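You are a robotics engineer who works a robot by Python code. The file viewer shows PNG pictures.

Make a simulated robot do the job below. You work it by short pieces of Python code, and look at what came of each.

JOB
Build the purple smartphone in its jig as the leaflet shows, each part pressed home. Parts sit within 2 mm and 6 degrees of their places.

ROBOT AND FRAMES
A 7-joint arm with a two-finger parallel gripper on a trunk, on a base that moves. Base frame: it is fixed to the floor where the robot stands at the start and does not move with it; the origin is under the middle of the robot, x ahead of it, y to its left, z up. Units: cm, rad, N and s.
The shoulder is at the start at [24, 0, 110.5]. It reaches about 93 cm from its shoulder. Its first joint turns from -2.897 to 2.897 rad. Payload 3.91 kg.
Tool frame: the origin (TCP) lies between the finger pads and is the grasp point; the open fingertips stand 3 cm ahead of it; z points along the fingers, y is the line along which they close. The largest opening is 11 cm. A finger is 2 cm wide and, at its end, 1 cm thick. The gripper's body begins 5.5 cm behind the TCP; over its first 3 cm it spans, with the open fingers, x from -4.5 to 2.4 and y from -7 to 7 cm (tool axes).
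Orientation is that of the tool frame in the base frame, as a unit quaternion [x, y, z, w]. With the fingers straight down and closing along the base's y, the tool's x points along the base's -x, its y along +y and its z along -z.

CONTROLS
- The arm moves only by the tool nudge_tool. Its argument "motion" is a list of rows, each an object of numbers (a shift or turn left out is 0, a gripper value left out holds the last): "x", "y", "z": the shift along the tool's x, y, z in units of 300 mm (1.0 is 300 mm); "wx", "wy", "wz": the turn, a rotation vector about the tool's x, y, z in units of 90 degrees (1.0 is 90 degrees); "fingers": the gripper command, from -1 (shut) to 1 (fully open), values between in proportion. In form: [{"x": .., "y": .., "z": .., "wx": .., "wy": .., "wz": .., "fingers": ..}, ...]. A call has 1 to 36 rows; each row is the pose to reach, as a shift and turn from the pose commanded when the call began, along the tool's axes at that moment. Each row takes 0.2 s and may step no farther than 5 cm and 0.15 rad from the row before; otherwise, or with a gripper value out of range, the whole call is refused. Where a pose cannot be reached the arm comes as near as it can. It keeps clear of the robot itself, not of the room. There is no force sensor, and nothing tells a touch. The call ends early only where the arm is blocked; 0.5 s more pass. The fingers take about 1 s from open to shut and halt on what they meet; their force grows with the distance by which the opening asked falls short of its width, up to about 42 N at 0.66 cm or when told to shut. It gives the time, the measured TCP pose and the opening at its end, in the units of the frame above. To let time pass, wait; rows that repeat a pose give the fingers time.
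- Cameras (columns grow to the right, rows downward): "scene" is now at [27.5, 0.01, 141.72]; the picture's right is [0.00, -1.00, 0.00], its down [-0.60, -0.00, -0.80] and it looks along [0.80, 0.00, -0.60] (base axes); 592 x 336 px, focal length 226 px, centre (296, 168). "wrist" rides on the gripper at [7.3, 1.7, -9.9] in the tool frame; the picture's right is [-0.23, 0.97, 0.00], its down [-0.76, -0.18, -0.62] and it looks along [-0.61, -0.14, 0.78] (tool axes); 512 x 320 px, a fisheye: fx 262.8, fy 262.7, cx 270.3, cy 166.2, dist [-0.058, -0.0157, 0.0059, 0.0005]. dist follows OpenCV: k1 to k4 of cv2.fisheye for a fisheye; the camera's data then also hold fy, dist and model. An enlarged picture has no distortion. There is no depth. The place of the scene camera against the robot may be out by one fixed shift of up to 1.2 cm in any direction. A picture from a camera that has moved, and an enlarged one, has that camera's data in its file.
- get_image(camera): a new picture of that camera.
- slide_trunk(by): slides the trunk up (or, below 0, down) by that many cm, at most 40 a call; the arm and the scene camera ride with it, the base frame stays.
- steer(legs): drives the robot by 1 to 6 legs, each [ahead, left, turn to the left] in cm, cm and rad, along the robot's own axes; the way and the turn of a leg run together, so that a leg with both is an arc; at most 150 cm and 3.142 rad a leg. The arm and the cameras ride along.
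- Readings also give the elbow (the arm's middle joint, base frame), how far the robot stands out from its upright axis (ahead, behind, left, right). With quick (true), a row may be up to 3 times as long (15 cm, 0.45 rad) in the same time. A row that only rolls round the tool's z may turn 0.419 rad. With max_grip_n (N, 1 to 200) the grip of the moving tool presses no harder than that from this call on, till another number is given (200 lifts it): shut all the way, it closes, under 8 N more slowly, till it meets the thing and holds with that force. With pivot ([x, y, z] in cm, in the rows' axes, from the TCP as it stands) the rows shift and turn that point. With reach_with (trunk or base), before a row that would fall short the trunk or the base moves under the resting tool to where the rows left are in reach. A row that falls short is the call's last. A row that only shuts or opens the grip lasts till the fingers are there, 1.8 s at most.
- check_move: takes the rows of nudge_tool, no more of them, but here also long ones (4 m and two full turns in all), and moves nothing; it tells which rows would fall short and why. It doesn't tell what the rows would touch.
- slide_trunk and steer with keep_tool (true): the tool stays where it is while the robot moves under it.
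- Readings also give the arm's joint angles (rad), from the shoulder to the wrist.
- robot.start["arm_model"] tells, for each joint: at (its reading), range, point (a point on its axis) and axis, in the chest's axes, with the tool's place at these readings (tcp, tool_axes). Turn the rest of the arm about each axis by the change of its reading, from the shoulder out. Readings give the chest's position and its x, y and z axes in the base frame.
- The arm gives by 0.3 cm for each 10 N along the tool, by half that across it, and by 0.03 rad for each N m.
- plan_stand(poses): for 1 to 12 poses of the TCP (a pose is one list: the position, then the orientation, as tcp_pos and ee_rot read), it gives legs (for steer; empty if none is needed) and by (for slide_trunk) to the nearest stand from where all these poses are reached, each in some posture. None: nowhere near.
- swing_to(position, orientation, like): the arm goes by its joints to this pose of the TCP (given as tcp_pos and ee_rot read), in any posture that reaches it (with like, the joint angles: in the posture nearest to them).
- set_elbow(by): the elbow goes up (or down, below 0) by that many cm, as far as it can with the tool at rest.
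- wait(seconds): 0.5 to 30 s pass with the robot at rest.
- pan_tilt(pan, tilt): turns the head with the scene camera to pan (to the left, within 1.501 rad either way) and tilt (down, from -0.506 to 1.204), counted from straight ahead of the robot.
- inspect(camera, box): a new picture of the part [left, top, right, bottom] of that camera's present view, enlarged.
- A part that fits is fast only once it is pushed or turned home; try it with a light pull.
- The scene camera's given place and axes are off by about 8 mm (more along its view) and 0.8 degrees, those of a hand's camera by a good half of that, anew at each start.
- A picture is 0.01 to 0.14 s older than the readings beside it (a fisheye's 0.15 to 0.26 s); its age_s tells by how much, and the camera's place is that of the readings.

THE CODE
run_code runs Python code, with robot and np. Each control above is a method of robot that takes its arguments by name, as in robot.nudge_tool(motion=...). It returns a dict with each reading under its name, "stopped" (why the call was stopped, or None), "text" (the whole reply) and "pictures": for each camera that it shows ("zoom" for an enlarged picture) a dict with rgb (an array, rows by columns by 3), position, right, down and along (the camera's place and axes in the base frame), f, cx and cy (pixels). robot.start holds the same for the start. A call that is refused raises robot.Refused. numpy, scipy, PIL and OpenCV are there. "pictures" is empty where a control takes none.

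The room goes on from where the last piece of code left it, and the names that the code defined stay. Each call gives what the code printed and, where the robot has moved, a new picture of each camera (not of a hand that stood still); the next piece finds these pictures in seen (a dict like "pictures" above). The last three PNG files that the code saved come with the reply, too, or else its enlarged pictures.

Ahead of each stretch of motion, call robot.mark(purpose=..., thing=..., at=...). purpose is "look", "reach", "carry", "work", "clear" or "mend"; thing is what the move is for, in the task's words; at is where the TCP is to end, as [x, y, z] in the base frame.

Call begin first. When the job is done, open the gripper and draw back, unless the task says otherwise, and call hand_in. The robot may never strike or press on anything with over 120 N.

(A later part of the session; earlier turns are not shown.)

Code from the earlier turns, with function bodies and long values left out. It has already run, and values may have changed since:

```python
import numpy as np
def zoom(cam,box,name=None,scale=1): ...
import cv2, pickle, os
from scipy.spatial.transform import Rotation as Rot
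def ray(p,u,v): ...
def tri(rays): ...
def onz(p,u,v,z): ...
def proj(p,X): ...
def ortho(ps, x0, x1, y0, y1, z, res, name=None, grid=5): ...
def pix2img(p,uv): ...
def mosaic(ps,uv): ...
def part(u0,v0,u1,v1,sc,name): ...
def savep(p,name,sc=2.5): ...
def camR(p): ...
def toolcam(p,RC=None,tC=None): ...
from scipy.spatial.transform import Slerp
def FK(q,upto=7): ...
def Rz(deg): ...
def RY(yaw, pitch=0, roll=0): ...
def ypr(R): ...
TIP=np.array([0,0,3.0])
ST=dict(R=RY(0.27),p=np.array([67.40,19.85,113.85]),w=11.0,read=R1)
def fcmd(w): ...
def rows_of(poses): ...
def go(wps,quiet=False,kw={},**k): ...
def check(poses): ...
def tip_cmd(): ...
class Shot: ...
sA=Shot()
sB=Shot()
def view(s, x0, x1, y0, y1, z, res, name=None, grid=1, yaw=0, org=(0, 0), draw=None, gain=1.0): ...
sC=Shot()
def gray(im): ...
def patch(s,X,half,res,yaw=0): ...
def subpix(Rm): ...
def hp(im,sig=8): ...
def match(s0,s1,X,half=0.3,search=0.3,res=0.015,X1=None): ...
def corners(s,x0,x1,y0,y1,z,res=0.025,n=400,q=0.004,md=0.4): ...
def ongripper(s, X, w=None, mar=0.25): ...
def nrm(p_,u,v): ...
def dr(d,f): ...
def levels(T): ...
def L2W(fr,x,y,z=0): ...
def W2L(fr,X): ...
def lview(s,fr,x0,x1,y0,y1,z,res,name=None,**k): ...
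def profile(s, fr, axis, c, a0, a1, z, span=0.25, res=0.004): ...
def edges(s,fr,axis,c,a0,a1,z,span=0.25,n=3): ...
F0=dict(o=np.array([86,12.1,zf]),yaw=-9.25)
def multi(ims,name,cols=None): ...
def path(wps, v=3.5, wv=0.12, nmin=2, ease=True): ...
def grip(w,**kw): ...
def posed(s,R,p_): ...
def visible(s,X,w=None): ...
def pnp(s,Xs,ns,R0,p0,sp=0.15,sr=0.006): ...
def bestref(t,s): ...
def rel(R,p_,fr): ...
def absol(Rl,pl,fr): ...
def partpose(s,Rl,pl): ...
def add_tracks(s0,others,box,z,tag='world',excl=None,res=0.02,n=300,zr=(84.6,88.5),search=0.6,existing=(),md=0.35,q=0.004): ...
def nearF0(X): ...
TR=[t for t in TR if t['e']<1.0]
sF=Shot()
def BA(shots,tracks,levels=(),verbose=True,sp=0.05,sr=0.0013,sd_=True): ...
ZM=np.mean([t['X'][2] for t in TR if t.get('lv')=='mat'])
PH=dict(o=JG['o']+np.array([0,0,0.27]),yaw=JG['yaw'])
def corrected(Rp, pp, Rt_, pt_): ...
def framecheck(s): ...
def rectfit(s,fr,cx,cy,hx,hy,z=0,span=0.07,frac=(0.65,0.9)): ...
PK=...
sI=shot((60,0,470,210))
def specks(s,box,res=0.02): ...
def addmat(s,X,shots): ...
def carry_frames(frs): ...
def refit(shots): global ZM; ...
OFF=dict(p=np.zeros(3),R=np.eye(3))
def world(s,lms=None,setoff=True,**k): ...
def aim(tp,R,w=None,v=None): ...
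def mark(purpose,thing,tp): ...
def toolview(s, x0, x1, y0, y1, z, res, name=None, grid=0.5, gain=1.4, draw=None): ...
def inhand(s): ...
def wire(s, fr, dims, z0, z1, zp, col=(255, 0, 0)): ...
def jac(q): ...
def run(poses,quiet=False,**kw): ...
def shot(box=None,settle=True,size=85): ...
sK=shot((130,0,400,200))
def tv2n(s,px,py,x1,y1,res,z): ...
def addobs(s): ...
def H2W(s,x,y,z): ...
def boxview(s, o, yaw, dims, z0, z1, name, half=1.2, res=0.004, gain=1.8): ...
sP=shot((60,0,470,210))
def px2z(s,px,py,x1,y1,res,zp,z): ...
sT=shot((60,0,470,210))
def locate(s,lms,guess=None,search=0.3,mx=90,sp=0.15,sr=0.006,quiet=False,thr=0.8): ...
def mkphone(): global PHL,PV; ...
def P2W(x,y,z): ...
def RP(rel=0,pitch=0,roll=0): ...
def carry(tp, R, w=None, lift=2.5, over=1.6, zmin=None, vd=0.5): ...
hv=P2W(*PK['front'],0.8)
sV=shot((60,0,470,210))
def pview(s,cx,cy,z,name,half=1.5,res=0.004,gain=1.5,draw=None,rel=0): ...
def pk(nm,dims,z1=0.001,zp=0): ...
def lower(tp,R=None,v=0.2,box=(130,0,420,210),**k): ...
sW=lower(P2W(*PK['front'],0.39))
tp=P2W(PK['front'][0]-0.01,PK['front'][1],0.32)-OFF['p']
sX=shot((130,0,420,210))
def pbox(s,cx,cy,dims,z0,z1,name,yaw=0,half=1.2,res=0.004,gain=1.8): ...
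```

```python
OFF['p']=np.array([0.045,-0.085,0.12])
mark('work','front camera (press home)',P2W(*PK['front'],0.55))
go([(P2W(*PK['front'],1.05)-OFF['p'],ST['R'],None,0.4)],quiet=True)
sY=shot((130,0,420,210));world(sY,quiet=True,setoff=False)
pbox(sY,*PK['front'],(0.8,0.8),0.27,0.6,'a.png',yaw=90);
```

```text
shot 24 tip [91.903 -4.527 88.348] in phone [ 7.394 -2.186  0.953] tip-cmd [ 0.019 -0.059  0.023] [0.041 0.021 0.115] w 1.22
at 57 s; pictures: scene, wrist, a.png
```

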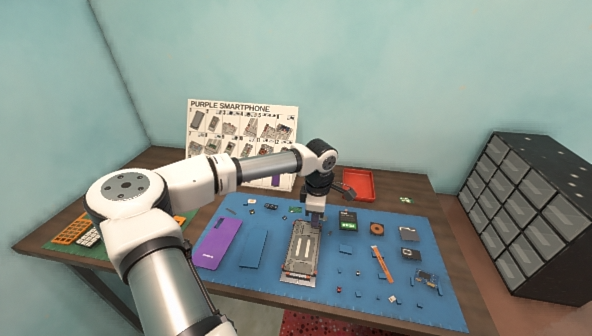

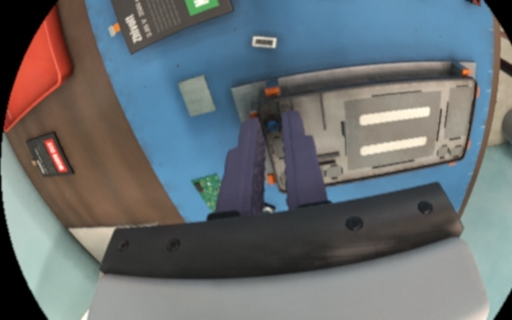

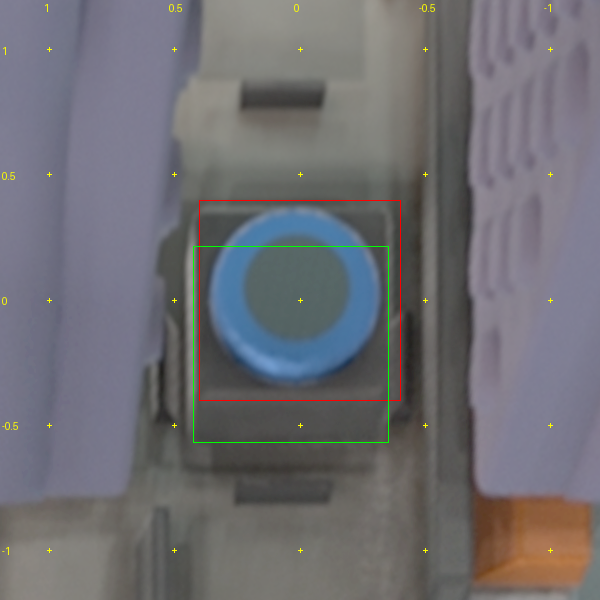

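```python
grip(0,quiet=True,max_grip_n=10)
go([(P2W(*PK['front'],0.08)-OFF['p'],ST['R'],None,0.18)])
sZ=shot((130,0,420,210));world(sZ,quiet=True,setoff=False)
toolview(sZ,-2,2,-2,2,0,0.005,'a.png');
```

```text
t 60.3 cmd [91.884 -4.468 90.355] [79.279  0.    -0.   ] | read-cmd [-0.044 -0.012  0.555] [ 0.171 -0.103  0.235] w 0.0 q [-0.829, 1.758, 1.688, 1.883, 1.433, 1.403, 0.73] stopped None
shot 25 tip [91.911 -4.533 87.932] in phone [ 7.403 -2.19   0.538] tip-cmd [ 0.026 -0.064  0.578] [ 0.042 -0.141  0.309] w 0.0
at 61 s; pictures: scene, wrist, a.png
```

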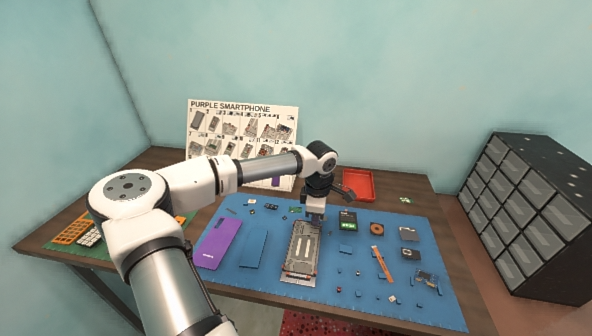

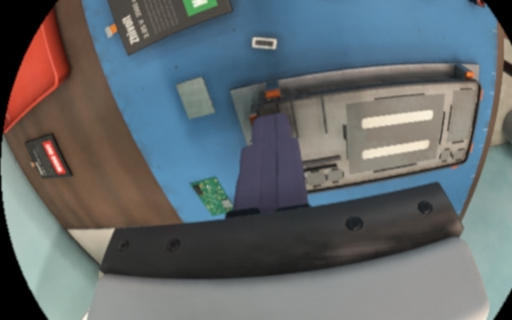

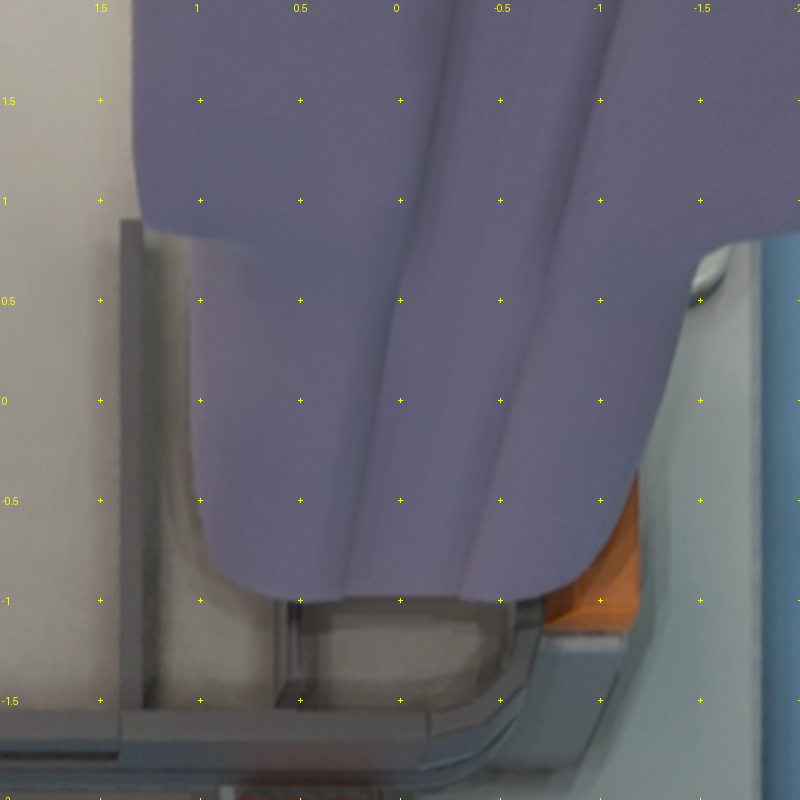

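```python
DT=0.1
mark('work','front camera (light pull)',P2W(*PK['front'],0.42))
go([(P2W(*PK['front'],0.62)-[0.03,-0.07,0.02],ST['R'],None,0.3)],quiet=True)
grip(1.2,quiet=True)
go([(P2W(*PK['front'],0.41)-[0.03,-0.07,0.11],ST['R'],None,0.2)],quiet=True)
grip(0,max_grip_n=5)
s1=shot((200,60,330,190));z0=ST['read']['tcp_pos']
go([(tip_cmd()+[0,0,0.22],ST['R'],None,0.12)])
s2=shot((130,0,420,210));world(s2,quiet=True,setoff=False);print(z0,ST['read']['tcp_pos'])
pbox(s2,*PK['front'],(0.8,0.8),0,0.33,'a.png',yaw=90);
```

```text
t 64.7 cmd [91.899 -4.483 90.695] [79.279  0.    -0.   ] | read-cmd [ 0.071 -0.057  0.145] [ 0.01  -0.015  0.161] w 0.55 q [-0.831, 1.756, 1.688, 1.883, 1.429, 1.405, 0.733] stopped None
t 65.8 cmd [91.899 -4.483 90.915] [79.279  0.    -0.   ] | read-cmd [ 0.041 -0.047 -0.025] [ 0.01  -0.015  0.161] w 0.58 q [-0.833, 1.744, 1.676, 1.883, 1.438, 1.417, 0.731] stopped None
shot 27 tip [91.922 -4.537 87.836] in phone [ 7.415 -2.193  0.441] tip-cmd [ 0.022 -0.054 -0.079] [0.027 0.013 0.022] w 0.58
[91.97, -4.55, 90.85] [91.94, -4.52, 90.88]
at 66 s; pictures: scene, wrist, a.png
```

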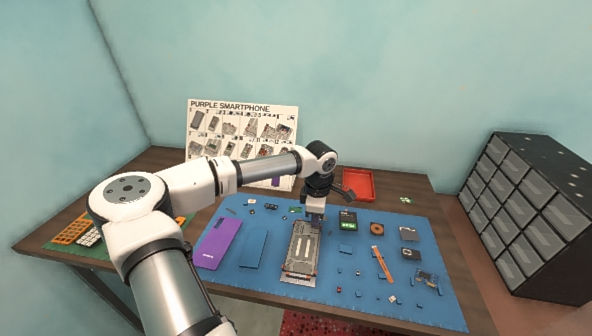

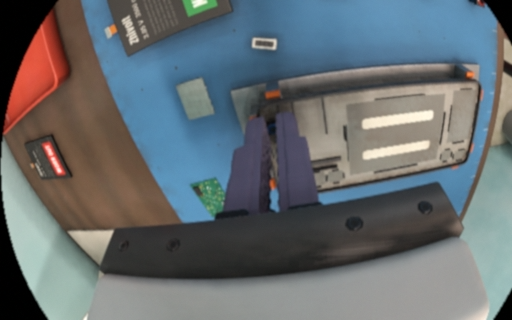

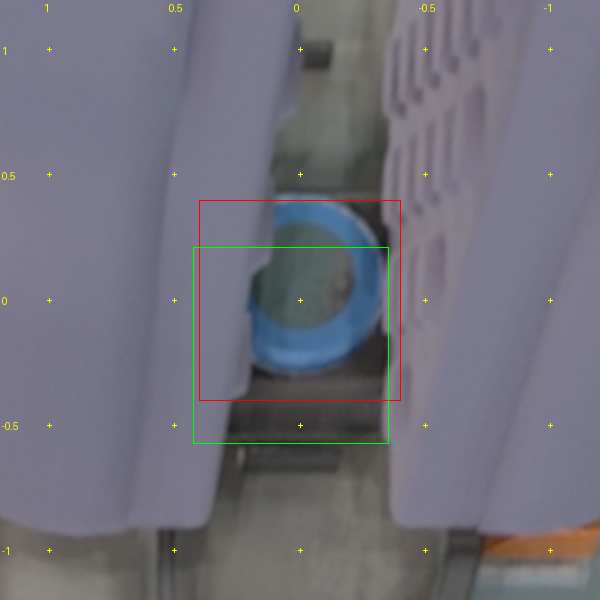

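```python
mark('clear','front camera',P2W(*PK['front'],0.6))
grip(1.3,quiet=True)
s3=shot((130,0,420,210));world(s3,quiet=True,setoff=False)
pbox(s3,*PK['front'],(0.8,0.8),0,0.33,'/tmp/v/0.png',yaw=90);
ce=np.array([90.65,-9.05,0])
boxview(sV,ce,-27,(1.5,0.7),ZM,ZM+0.3,'/tmp/v/1.png');boxview(sF,ce,-27,(1.5,0.7),ZM,ZM+0.3,'/tmp/v/2.png')
multi(['/tmp/v/%d.png'%k for k in range(3)],'a.png')
for k in range(6):
    if os.path.exists('/tmp/v/%d.png'%k): os.remove('/tmp/v/%d.png'%k)
```

```text
shot 28 tip [91.924 -4.529 87.839] in phone [ 7.415 -2.184  0.444] tip-cmd [ 0.025 -0.046 -0.076] [0.043 0.005 0.022] w 1.29
at 68 s; pictures: scene, wrist, a.png
```

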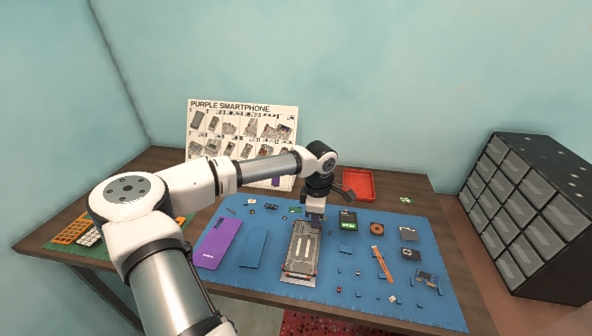

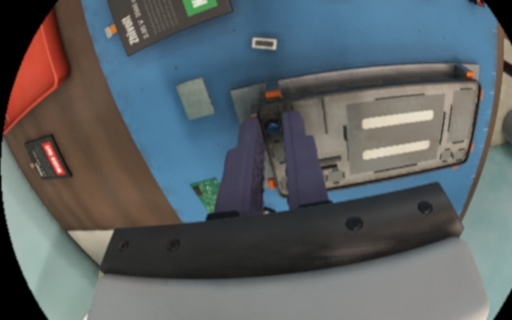

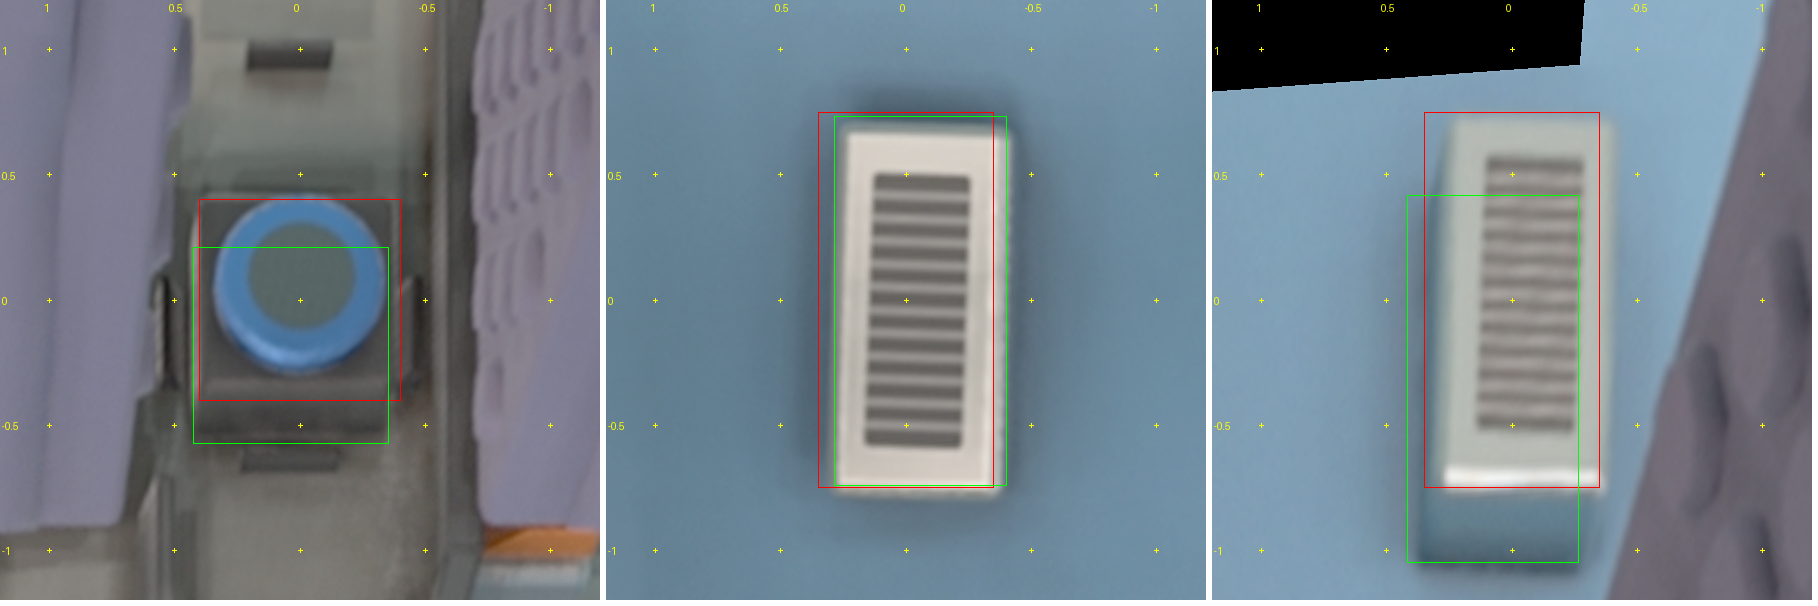

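```python
mark('work','front camera (light pull)',P2W(*PK['front'],0.45))
grip(0,max_grip_n=6)
go([(tip_cmd()+[0,0,0.17],ST['R'],None,0.1)])
s2=shot((130,0,420,210));world(s2,quiet=True,setoff=False)
pbox(s2,*PK['front'],(0.8,0.8),0,0.33,'a.png',yaw=90);
```

```text
t 69.5 cmd [91.899 -4.483 90.915] [79.279  0.    -0.   ] | read-cmd [0.061 0.003 0.065] [0.009 0.058 0.25 ] w 0.4 q [-0.833, 1.745, 1.676, 1.885, 1.438, 1.417, 0.731] stopped None
t 70.3 cmd [91.899 -4.483 91.085] [79.279  0.    -0.   ] | read-cmd [0.041 0.043 0.025] [0.009 0.058 0.25 ] w 0.0 q [-0.834, 1.747, 1.674, 1.885, 1.435, 1.419, 0.731] stopped None
shot 29 tip [91.913 -4.534 88.063] in phone [ 7.405 -2.192  0.669] tip-cmd [ 0.013 -0.051 -0.021] [-0.013 -0.011  0.211] w 0.0
at 71 s; pictures: scene, wrist, a.png
```

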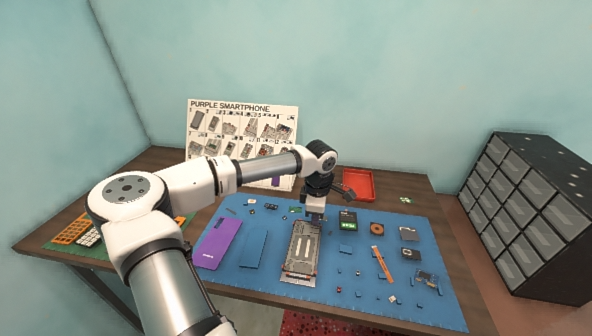

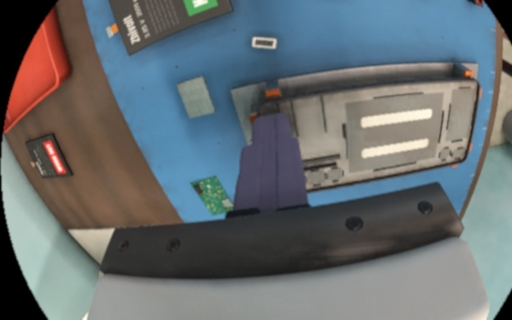

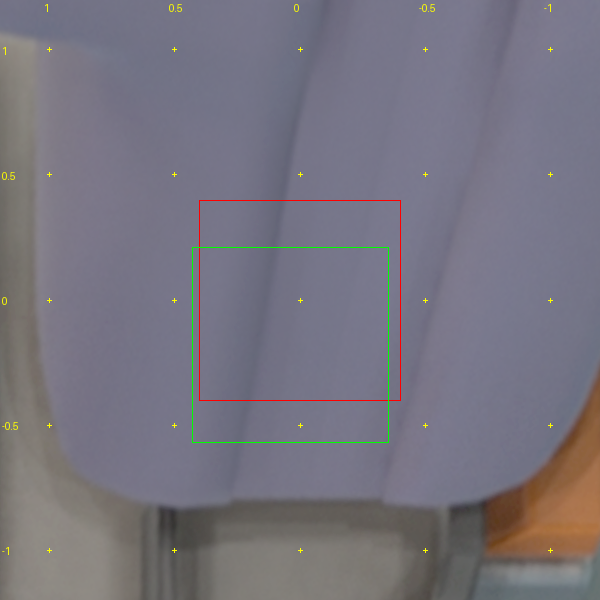

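```python
ce=ce+Rz(-27)@np.array([-0.04,-0.045,0]);ye=151.1
g1=np.r_[ce[:2],ZM+0.16];OFF.update(p=np.array([0.03,-0.05,0.08]),R=np.eye(3))
mark('reach','earpiece',g1)
t0=tip_cmd()
wp=[(t0+[0,0,0.8],ST['R'],1.7,0.8),(np.r_[(t0[:2]+g1[:2])/2,89.2],RY(115),None),aim(g1+[0,0,2.7],RY(ye)),aim(g1+[0,0,0.12],RY(ye),None,0.7)]
go(wp)
s4=shot((60,0,470,210));world(s4)
def relp(s,c_,yaw,z=None):
    R,p_=s.fix;v=(p_+R@TIP-np.r_[c_[:2],ZM if z is None else z])@Rz(yaw);print('tip rel part',v,'ypr',ypr(Rz(-yaw)@R));return v
relp(s4,ce,ye)
boxview(s4,ce,ye,(1.5,0.7),ZM,ZM+0.35,'a.png');
```

```text
t 74.5 cmd [90.564 -9.022 88.32 ] [151.1   0.   -0. ] | read-cmd [ 0.056  0.032 -0.01 ] [-0.173 -0.082 -0.14 ] w 1.7 q [-0.723, 1.791, 1.778, 1.902, 1.422, 1.307, -0.627] stopped None
locate: n 9 of 14 inl 7 med 0.51 sd deg [0.045 0.06  0.029] cm [0.005 0.007 0.007] | shift [ 0.002 -0.066 -0.   ] [-0.021 -0.015 -0.   ]
shot 30 tip [90.636 -9.137 85.259] in phone [ 7.007 -6.952 -2.136] tip-cmd [ 0.072 -0.115 -0.061] [-0.074 -0.024 -0.104] w 1.7
tip rel part [-0.068  0.037  0.139] ypr [-0.074 -0.024 -0.104]
at 75 s; pictures: scene, wrist, a.png
```

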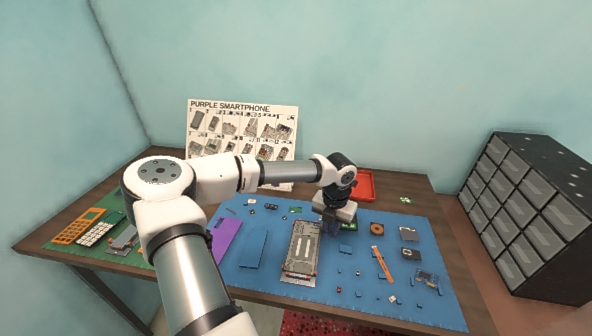

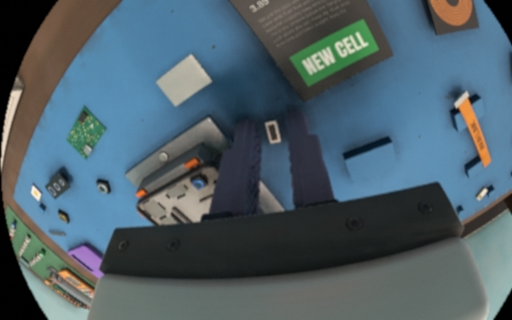

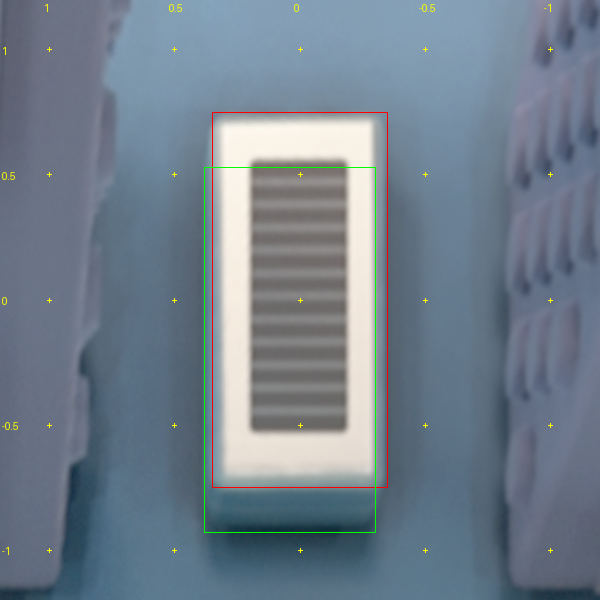

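```python
grip(0,max_grip_n=6)
s5=shot((60,0,470,210));world(s5,quiet=True);v=relp(s5,ce,ye)
def handbox(s,x,y,dims,z0,z1,name,yaw=0,**k): return boxview(inhand(s),np.array([x,y,0]),yaw,dims,z0,z1,name,**k)
assert 0.55<s5.read['width']<0.75
hb=-v[2];handbox(s5,0.08,0,(1.5,0.7),hb,hb+0.35,'t0.png')
def target(nm,z,rel,hx=0,hy=0): return P2W(*(np.array(PK[nm] if isinstance(nm,str) else nm)-(Rz(rel)@np.array([hx,hy,0]))[:2]),z)
OFF.update(p=np.array([0.03,-0.06,0.08]),R=np.eye(3))
mark('carry','earpiece',target('ear',0.4,90,0.08))
go(carry(target('ear',0.85,90,0.08),RP(90),zmin=89.4,over=1.3))
s6=shot((60,0,470,210));world(s6)
handbox(s6,0.08,0,(1.5,0.7),hb,hb+0.35,'t1.png');pbox(s6,*PK['front'],(0.8,0.8),0,0.33,'t2.png',yaw=90)
multi(['t0.png','t1.png','t2.png'],'a.png')
for k in range(3): os.remove('t%d.png'%k)
```

```text
t 77.3 cmd [90.564 -9.022 88.32 ] [151.1   0.   -0. ] | read-cmd [0.046 0.032 0.02 ] [-0.173  0.029 -0.111] w 0.65 q [-0.723, 1.791, 1.778, 1.902, 1.422, 1.307, -0.627] stopped None
shot 31 tip [90.63  -9.134 85.268] in phone [ 7.001 -6.949 -2.127] tip-cmd [ 0.066 -0.112 -0.051] [-0.076 -0.027 -0.105] w 0.65
tip rel part [-0.062  0.036  0.149] ypr [-0.076 -0.027 -0.105]
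t 81.5 cmd [92.262 -2.608 91.165] [79.279  0.    -0.   ] | read-cmd [0.058 0.048 0.105] [ 0.01  -0.088  0.073] w 0.65 q [-0.867, 1.751, 1.674, 1.874, 1.429, 1.421, 0.777] stopped None
locate: n 27 of 35 inl 27 med 0.31 sd deg [0.044 0.033 0.021] cm [0.003 0.005 0.008] | shift [0.07  0.015 0.006] [0.041 0.006 0.043]
shot 32 tip [92.307 -2.628 88.189] in phone [ 7.438 -0.245  0.794] tip-cmd [ 0.046 -0.02   0.024] [ 0.026 -0.028  0.064] w 0.65
at 82 s; pictures: scene, wrist, a.png
```

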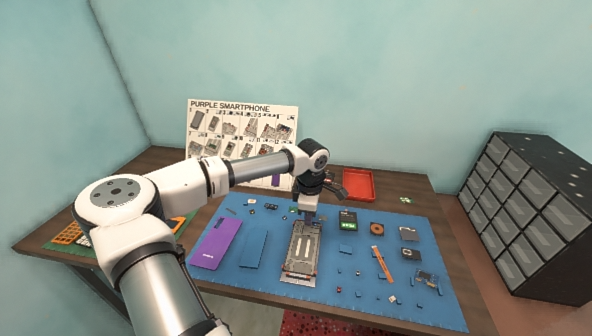

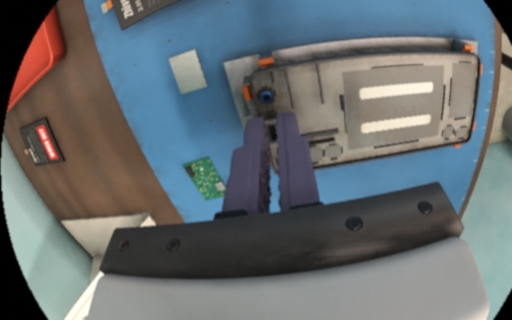

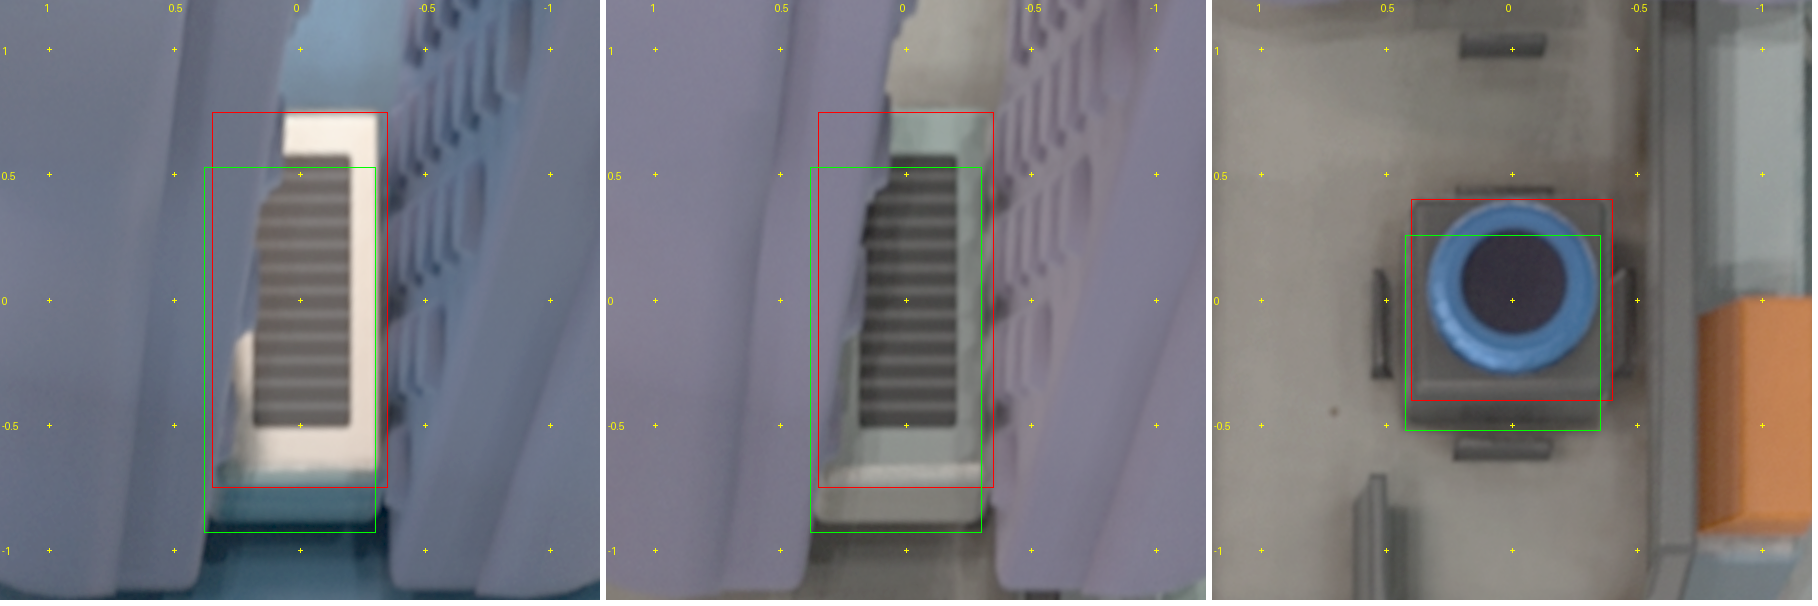

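```python
s7=lower(target('ear',0.39,90,0.115))
print('want',W2L(PH,target('ear',0.39,90,0.115)))
```

```text
shot 33 tip [92.257 -2.732 87.8  ] in phone [ 7.408 -0.356  0.405] tip-cmd [ 0.018 -0.05   0.039] [0.05  0.009 0.025] w 0.65
want [ 7.43  -0.322  0.39 ]
at 84 s; pictures: scene, wrist, 661_zoom.png, 662_zoom.png, 663_zoom.png
```

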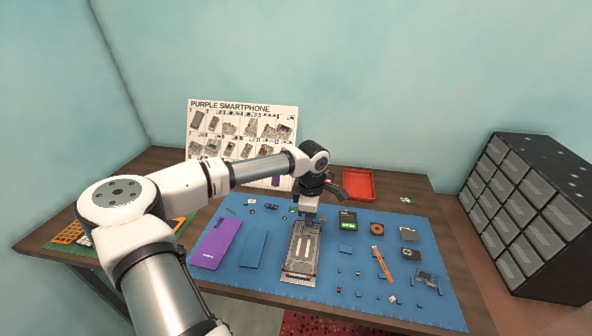

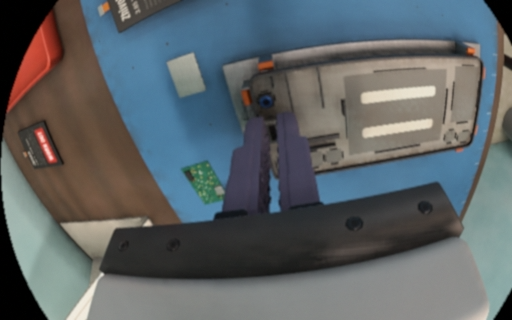

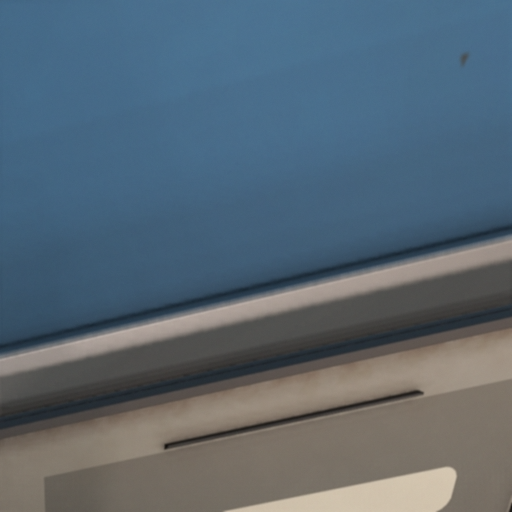

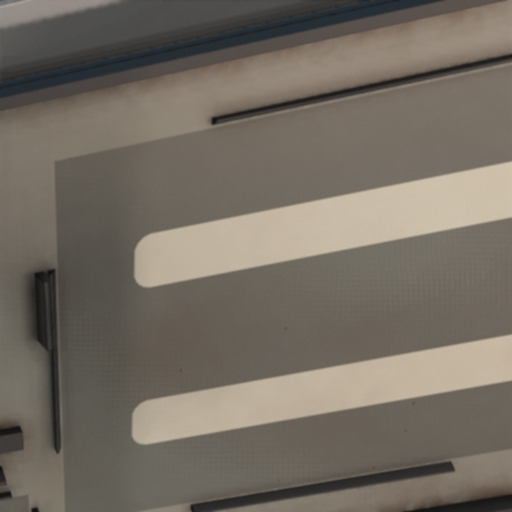

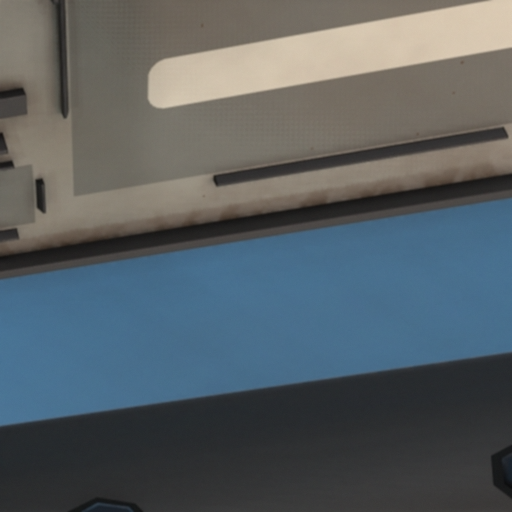

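```python
mark('work','earpiece (press home)',P2W(7.2,-0.2,0.45))
grip(1.2,quiet=True)
go([(tip_cmd()+[0,0,0.6],ST['R'],None,0.35)],quiet=True)
s8=shot((130,0,420,210));world(s8,quiet=True,setoff=False)
pbox(s8,*PK['ear'],(1.5,0.7),0.25,0.6,'a.png',yaw=90);
```

```text
shot 34 tip [92.264 -2.737 88.312] in phone [ 7.416 -0.361  0.918] tip-cmd [ 0.024 -0.056 -0.049] [ 0.064 -0.018 -0.026] w 1.15
at 86 s; pictures: scene, wrist, a.png
```

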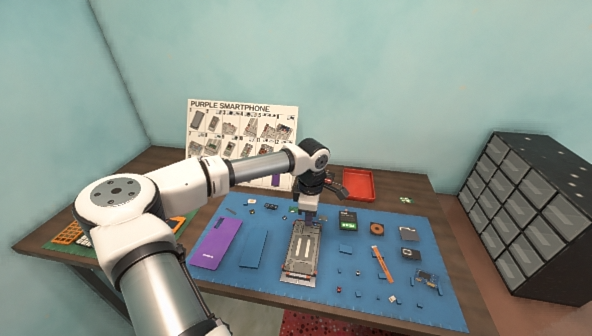

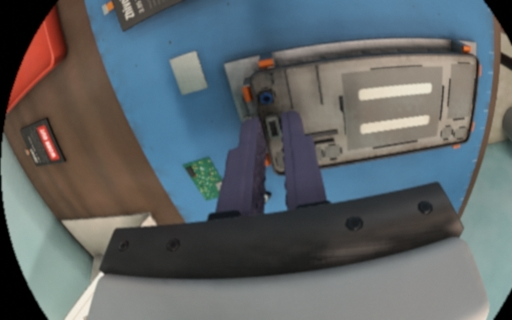

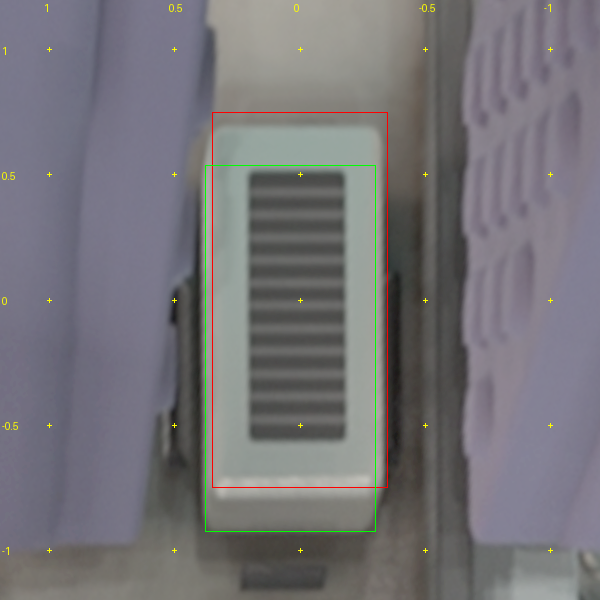

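```python
def press(x,y,ztop,over=0.45,box=(130,0,420,210),R=None,close=True):
    if close: grip(0,quiet=True,max_grip_n=10)
    t0=tip_cmd();tp=P2W(x,y,ztop+DT-over)-OFF['p'];R=ST['R'] if R is None else R
    go([(np.r_[tp[:2],t0[2]-0.08],R,None,0.4),(tp,R,None,0.18)],quiet=True)
    s=shot(box);world(s,quiet=True,setoff=False);return s
s9=press(7.15,-0.2,0.35)
def show(ims,name='a.png',cols=None):
    multi(ims,name,cols)
    for i in ims:
        if isinstance(i,str) and os.path.exists(i): os.remove(i)
cm=np.array([77.85,-14.25,0]);cj=np.array([72.05,-21.0,0])
boxview(sI,cm,0,(1,1),ZM+0.8,ZM+1.13,'t0.png');boxview(sF,cm,0,(1,1),ZM+0.8,ZM+1.13,'t1.png');boxview(sK,cm,0,(1,1),ZM+0.8,ZM+1.13,'t2.png')
boxview(sK,cj,118,(1.45,0.9),ZM,ZM+0.45,'t3.png');boxview(sT,cj,118,(1.45,0.9),ZM,ZM+0.45,'t4.png');boxview(sP,cj,118,(1.45,0.9),ZM,ZM+0.45,'t5.png')
show(['t%d.png'%k for k in range(6)],cols=3)
```

```text
shot 35 tip [92.025 -2.568 87.809] in phone [ 7.15  -0.239  0.414] tip-cmd [ 0.01  -0.088  0.453] [ 0.03  -0.011  0.221] w 0.0
at 90 s; pictures: scene, wrist, a.png
```

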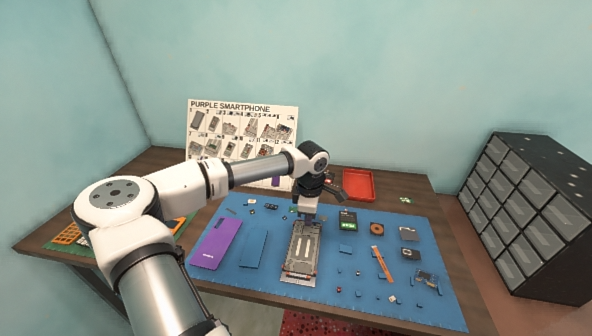

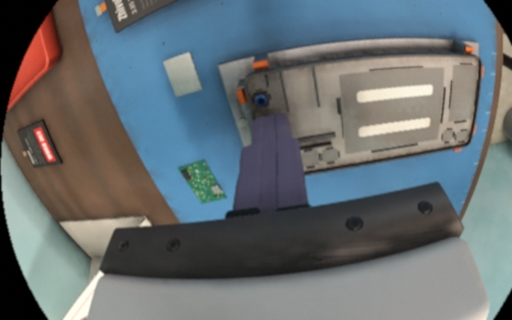

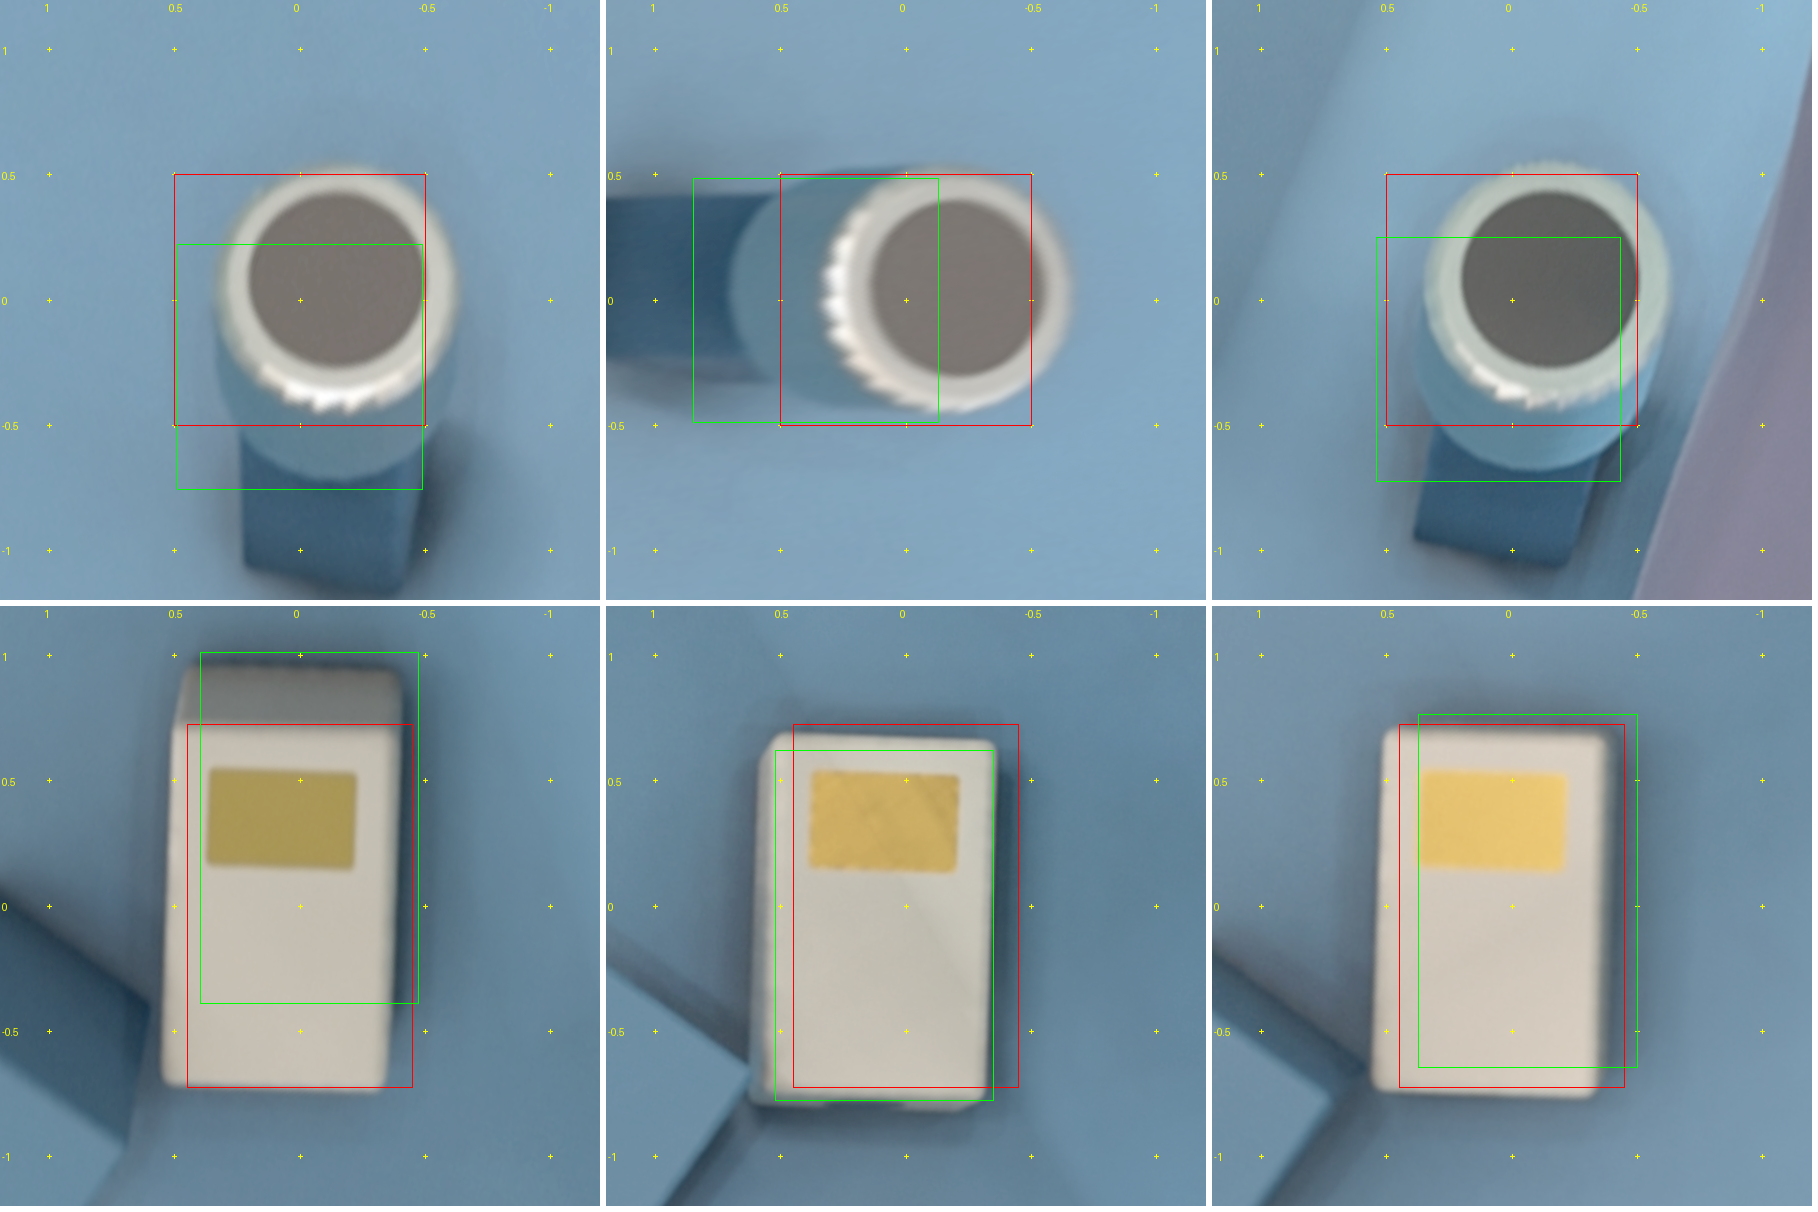

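```python
cm=np.array([77.893,-14.397,0]);g1=np.r_[cm[:2],ZM+0.8+0.14]
def reach(tp,R,w,zt=89.3,over=1.7,off=(0.03,-0.06,0.0),up=1.0,vd=0.55):
    OFF.update(p=np.array(off),R=np.eye(3));t0=tip_cmd();sl=Slerp([0,1],Rot.from_matrix([ST['R'],R]))
    return [(np.r_[t0[:2],max(t0[2]+up,min(zt-0.6,t0[2]+3))],ST['R'],None,0.9),(np.r_[(t0[:2]+tp[:2])/2,zt],sl(0.5).as_matrix(),w),aim(tp+[0,0,over],R),aim(tp,R,None,vd)]
mark('reach','vibration motor (round)',g1)
go(reach(g1+[0,0,0.05],RP(90),1.8))
s10=shot((60,0,470,210));world(s10);relp(s10,cm,PH['yaw']+90,ZM+0.8)
boxview(s10,cm,PH['yaw']+90,(1,1),ZM+0.8,ZM+1.18,'a.png');
```

```text
t 92.0 cmd [ 77.863 -14.337  89.11 ] [79.279  0.    -0.   ] | read-cmd [-0.063  0.117 -0.14 ] [0.009 0.073 0.088] w 1.8 q [-0.71, 1.772, 1.693, 2.271, 1.496, 1.349, 0.223] stopped None
locate: n 13 of 15 inl 13 med 0.28 sd deg [0.048 0.045 0.021] cm [0.004 0.004 0.006] | shift [ 0.091 -0.034  0.035] [-0.026 -0.041  0.009]
shot 36 tip [ 77.859 -14.319  85.992] in phone [ -4.583 -14.42   -1.403] tip-cmd [-0.004  0.018 -0.118] [-0.012  0.035  0.112] w 1.8
tip rel part [0.071 0.048 0.072] ypr [-0.012  0.035  0.112]
at 93 s; pictures: scene, wrist, a.png
```

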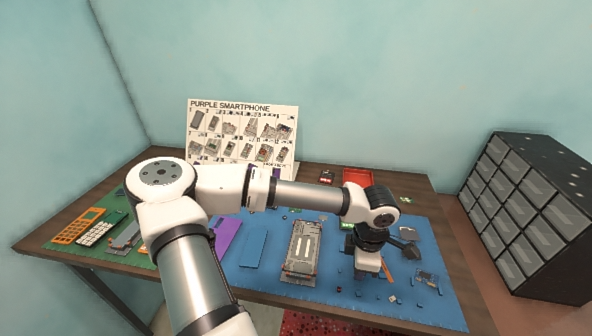

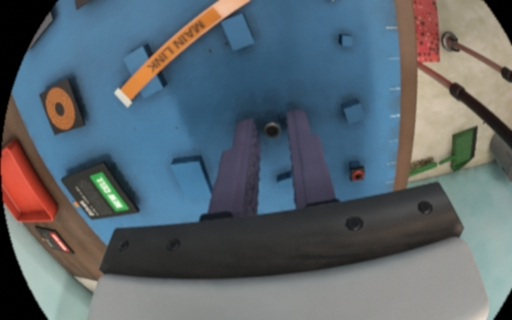

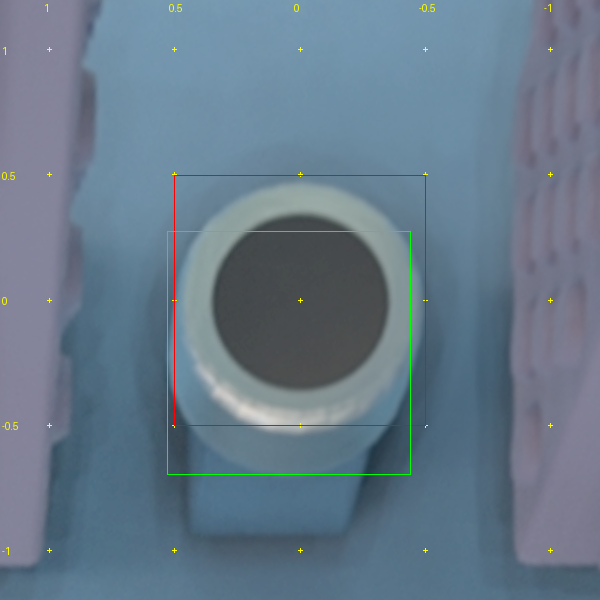

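```python
def nudgeh(dx,dy,dz,w=None,R=None,**kw):
    # small shift in hand axes (x away from the camera, y left, z up), then the grip
    yaw=ypr(ST['R'])[0];R=ST['R'] if R is None else R;tp=tip_cmd()+Rz(yaw)@np.array([dx,dy,dz]);p_=tp-R@TIP
    return run([(p_,R,None)]+([(p_,R,None),(p_,R,w)] if w is not None else []),**kw)
nudgeh(-0.25,-0.04,0.1,0,max_grip_n=6)
s11=shot((60,0,470,210));world(s11,quiet=True);v=relp(s11,cm,PH['yaw']+90,ZM+0.8)
hx,hb=-v[0],-v[2];handbox(s11,hx,0,(1,1),hb,hb+0.38,'t0.png')
assert 0.8<s11.read['width']<1.05
OFF.update(p=np.array([0.02,-0.04,0.0]),R=np.eye(3))
mark('carry','vibration motor (round)',target('motor',0.4,90,hx))
go(carry(target('motor',0.85,90,hx),RP(90),zmin=89.8,over=1.3))
s12=shot((60,0,470,210));world(s12)
handbox(s12,hx,0,(1,1),hb,hb+0.38,'t1.png');pbox(s12,*PK['ear'],(1.5,0.7),0,0.35,'t2.png',yaw=90)
show(['t0.png','t1.png','t2.png']);print(hx,hb)
```

```text
t 94.2 cmd [ 77.856 -14.59   89.21 ] [79.279  0.    -0.   ] | read-cmd [-0.016  0.08   0.01 ] [0.009 0.073 0.088] w 0.85 q [-0.705, 1.773, 1.689, 2.267, 1.491, 1.353, 0.22] stopped None
shot 37 tip [ 77.866 -14.553  86.156] in phone [ -4.533 -14.649  -1.238] tip-cmd [ 0.01   0.037 -0.053] [ 0.052 -0.052  0.072] w 0.85
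tip rel part [-0.159 -0.002  0.237] ypr [ 0.052 -0.052  0.072]
t 97.2 cmd [80.025  2.465 91.245] [79.279  0.    -0.   ] | read-cmd [0.165 0.155 0.005] [0.01 0.   0.  ] w 0.85 q [-1.204, 1.777, 1.623, 2.29, 1.449, 1.396, 0.693] stopped None
locate: n 36 of 45 inl 36 med 0.39 sd deg [0.044 0.029 0.015] cm [0.003 0.003 0.004] | shift [-0.013 -0.    -0.002] [-0.053 -0.037 -0.072]
shot 38 tip [80.147  2.533 88.286] in phone [-5.47   2.564  0.891] tip-cmd [0.122 0.068 0.041] [ 0.027 -0.05   0.089] w 0.85
0.15872657097233528 -0.23688259587260063
at 98 s; pictures: scene, wrist, a.png
```

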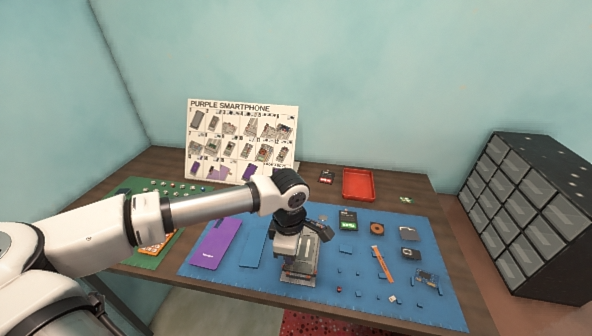

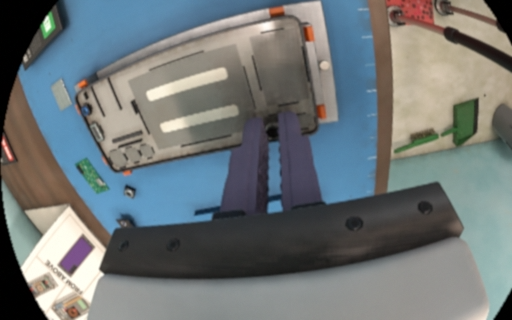

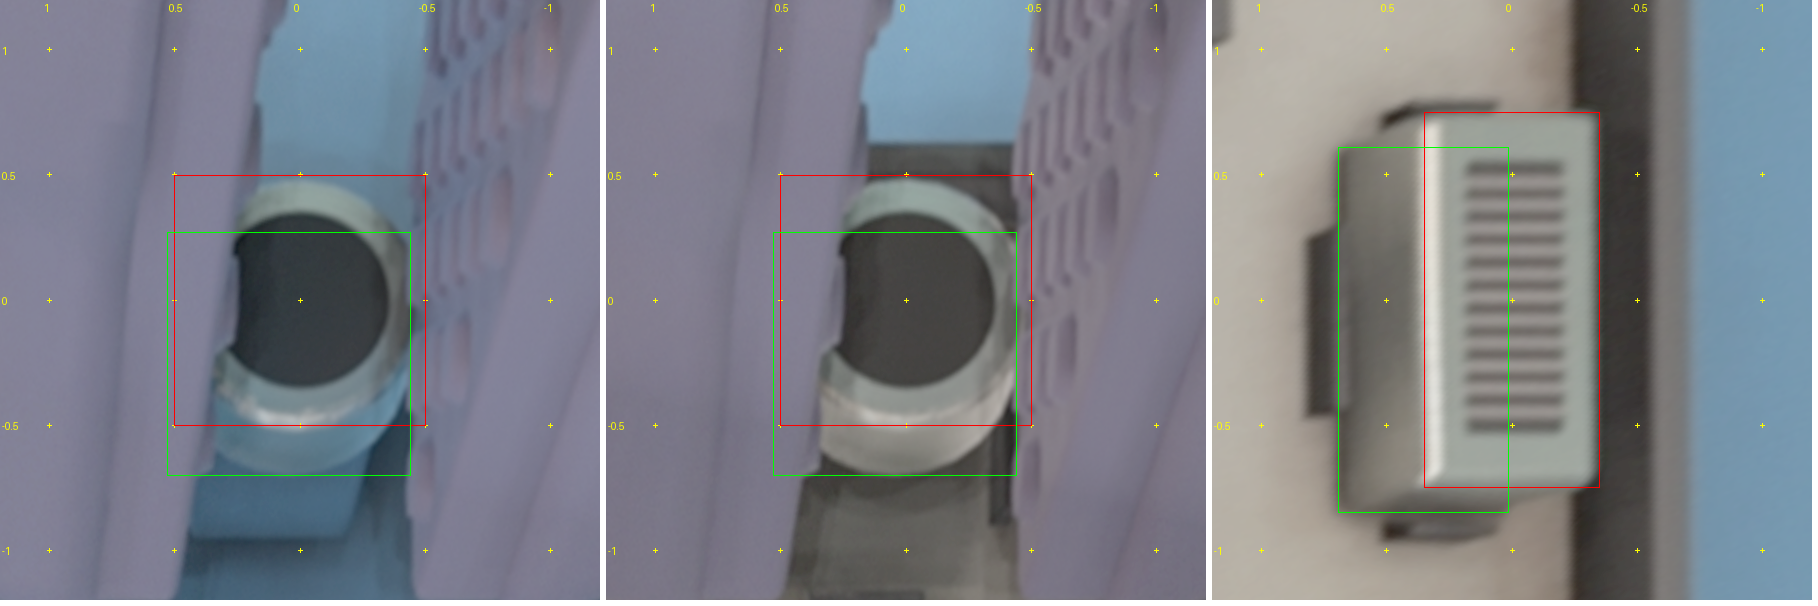

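```python
print('want',W2L(PH,target('motor',0.6,90,hx)))
s13=lower(target('motor',0.6,90,hx),v=0.15)
e=W2L(PH,s13.fix[1]+s13.fix[0]@TIP)-W2L(PH,target('motor',0.6,90,hx));print(e)
handbox(s13,hx,0,(1,1),hb,hb+0.38,'a.png');
```

```text
want [-5.55   2.438  0.6  ]
shot 39 tip [79.96   2.289 87.961] in phone [-5.609  2.288  0.566] tip-cmd [ 0.036 -0.068  0.007] [ 0.034 -0.025  0.092] w 0.85
[-0.059 -0.15  -0.034]
at 99 s; pictures: scene, wrist, a.png
```

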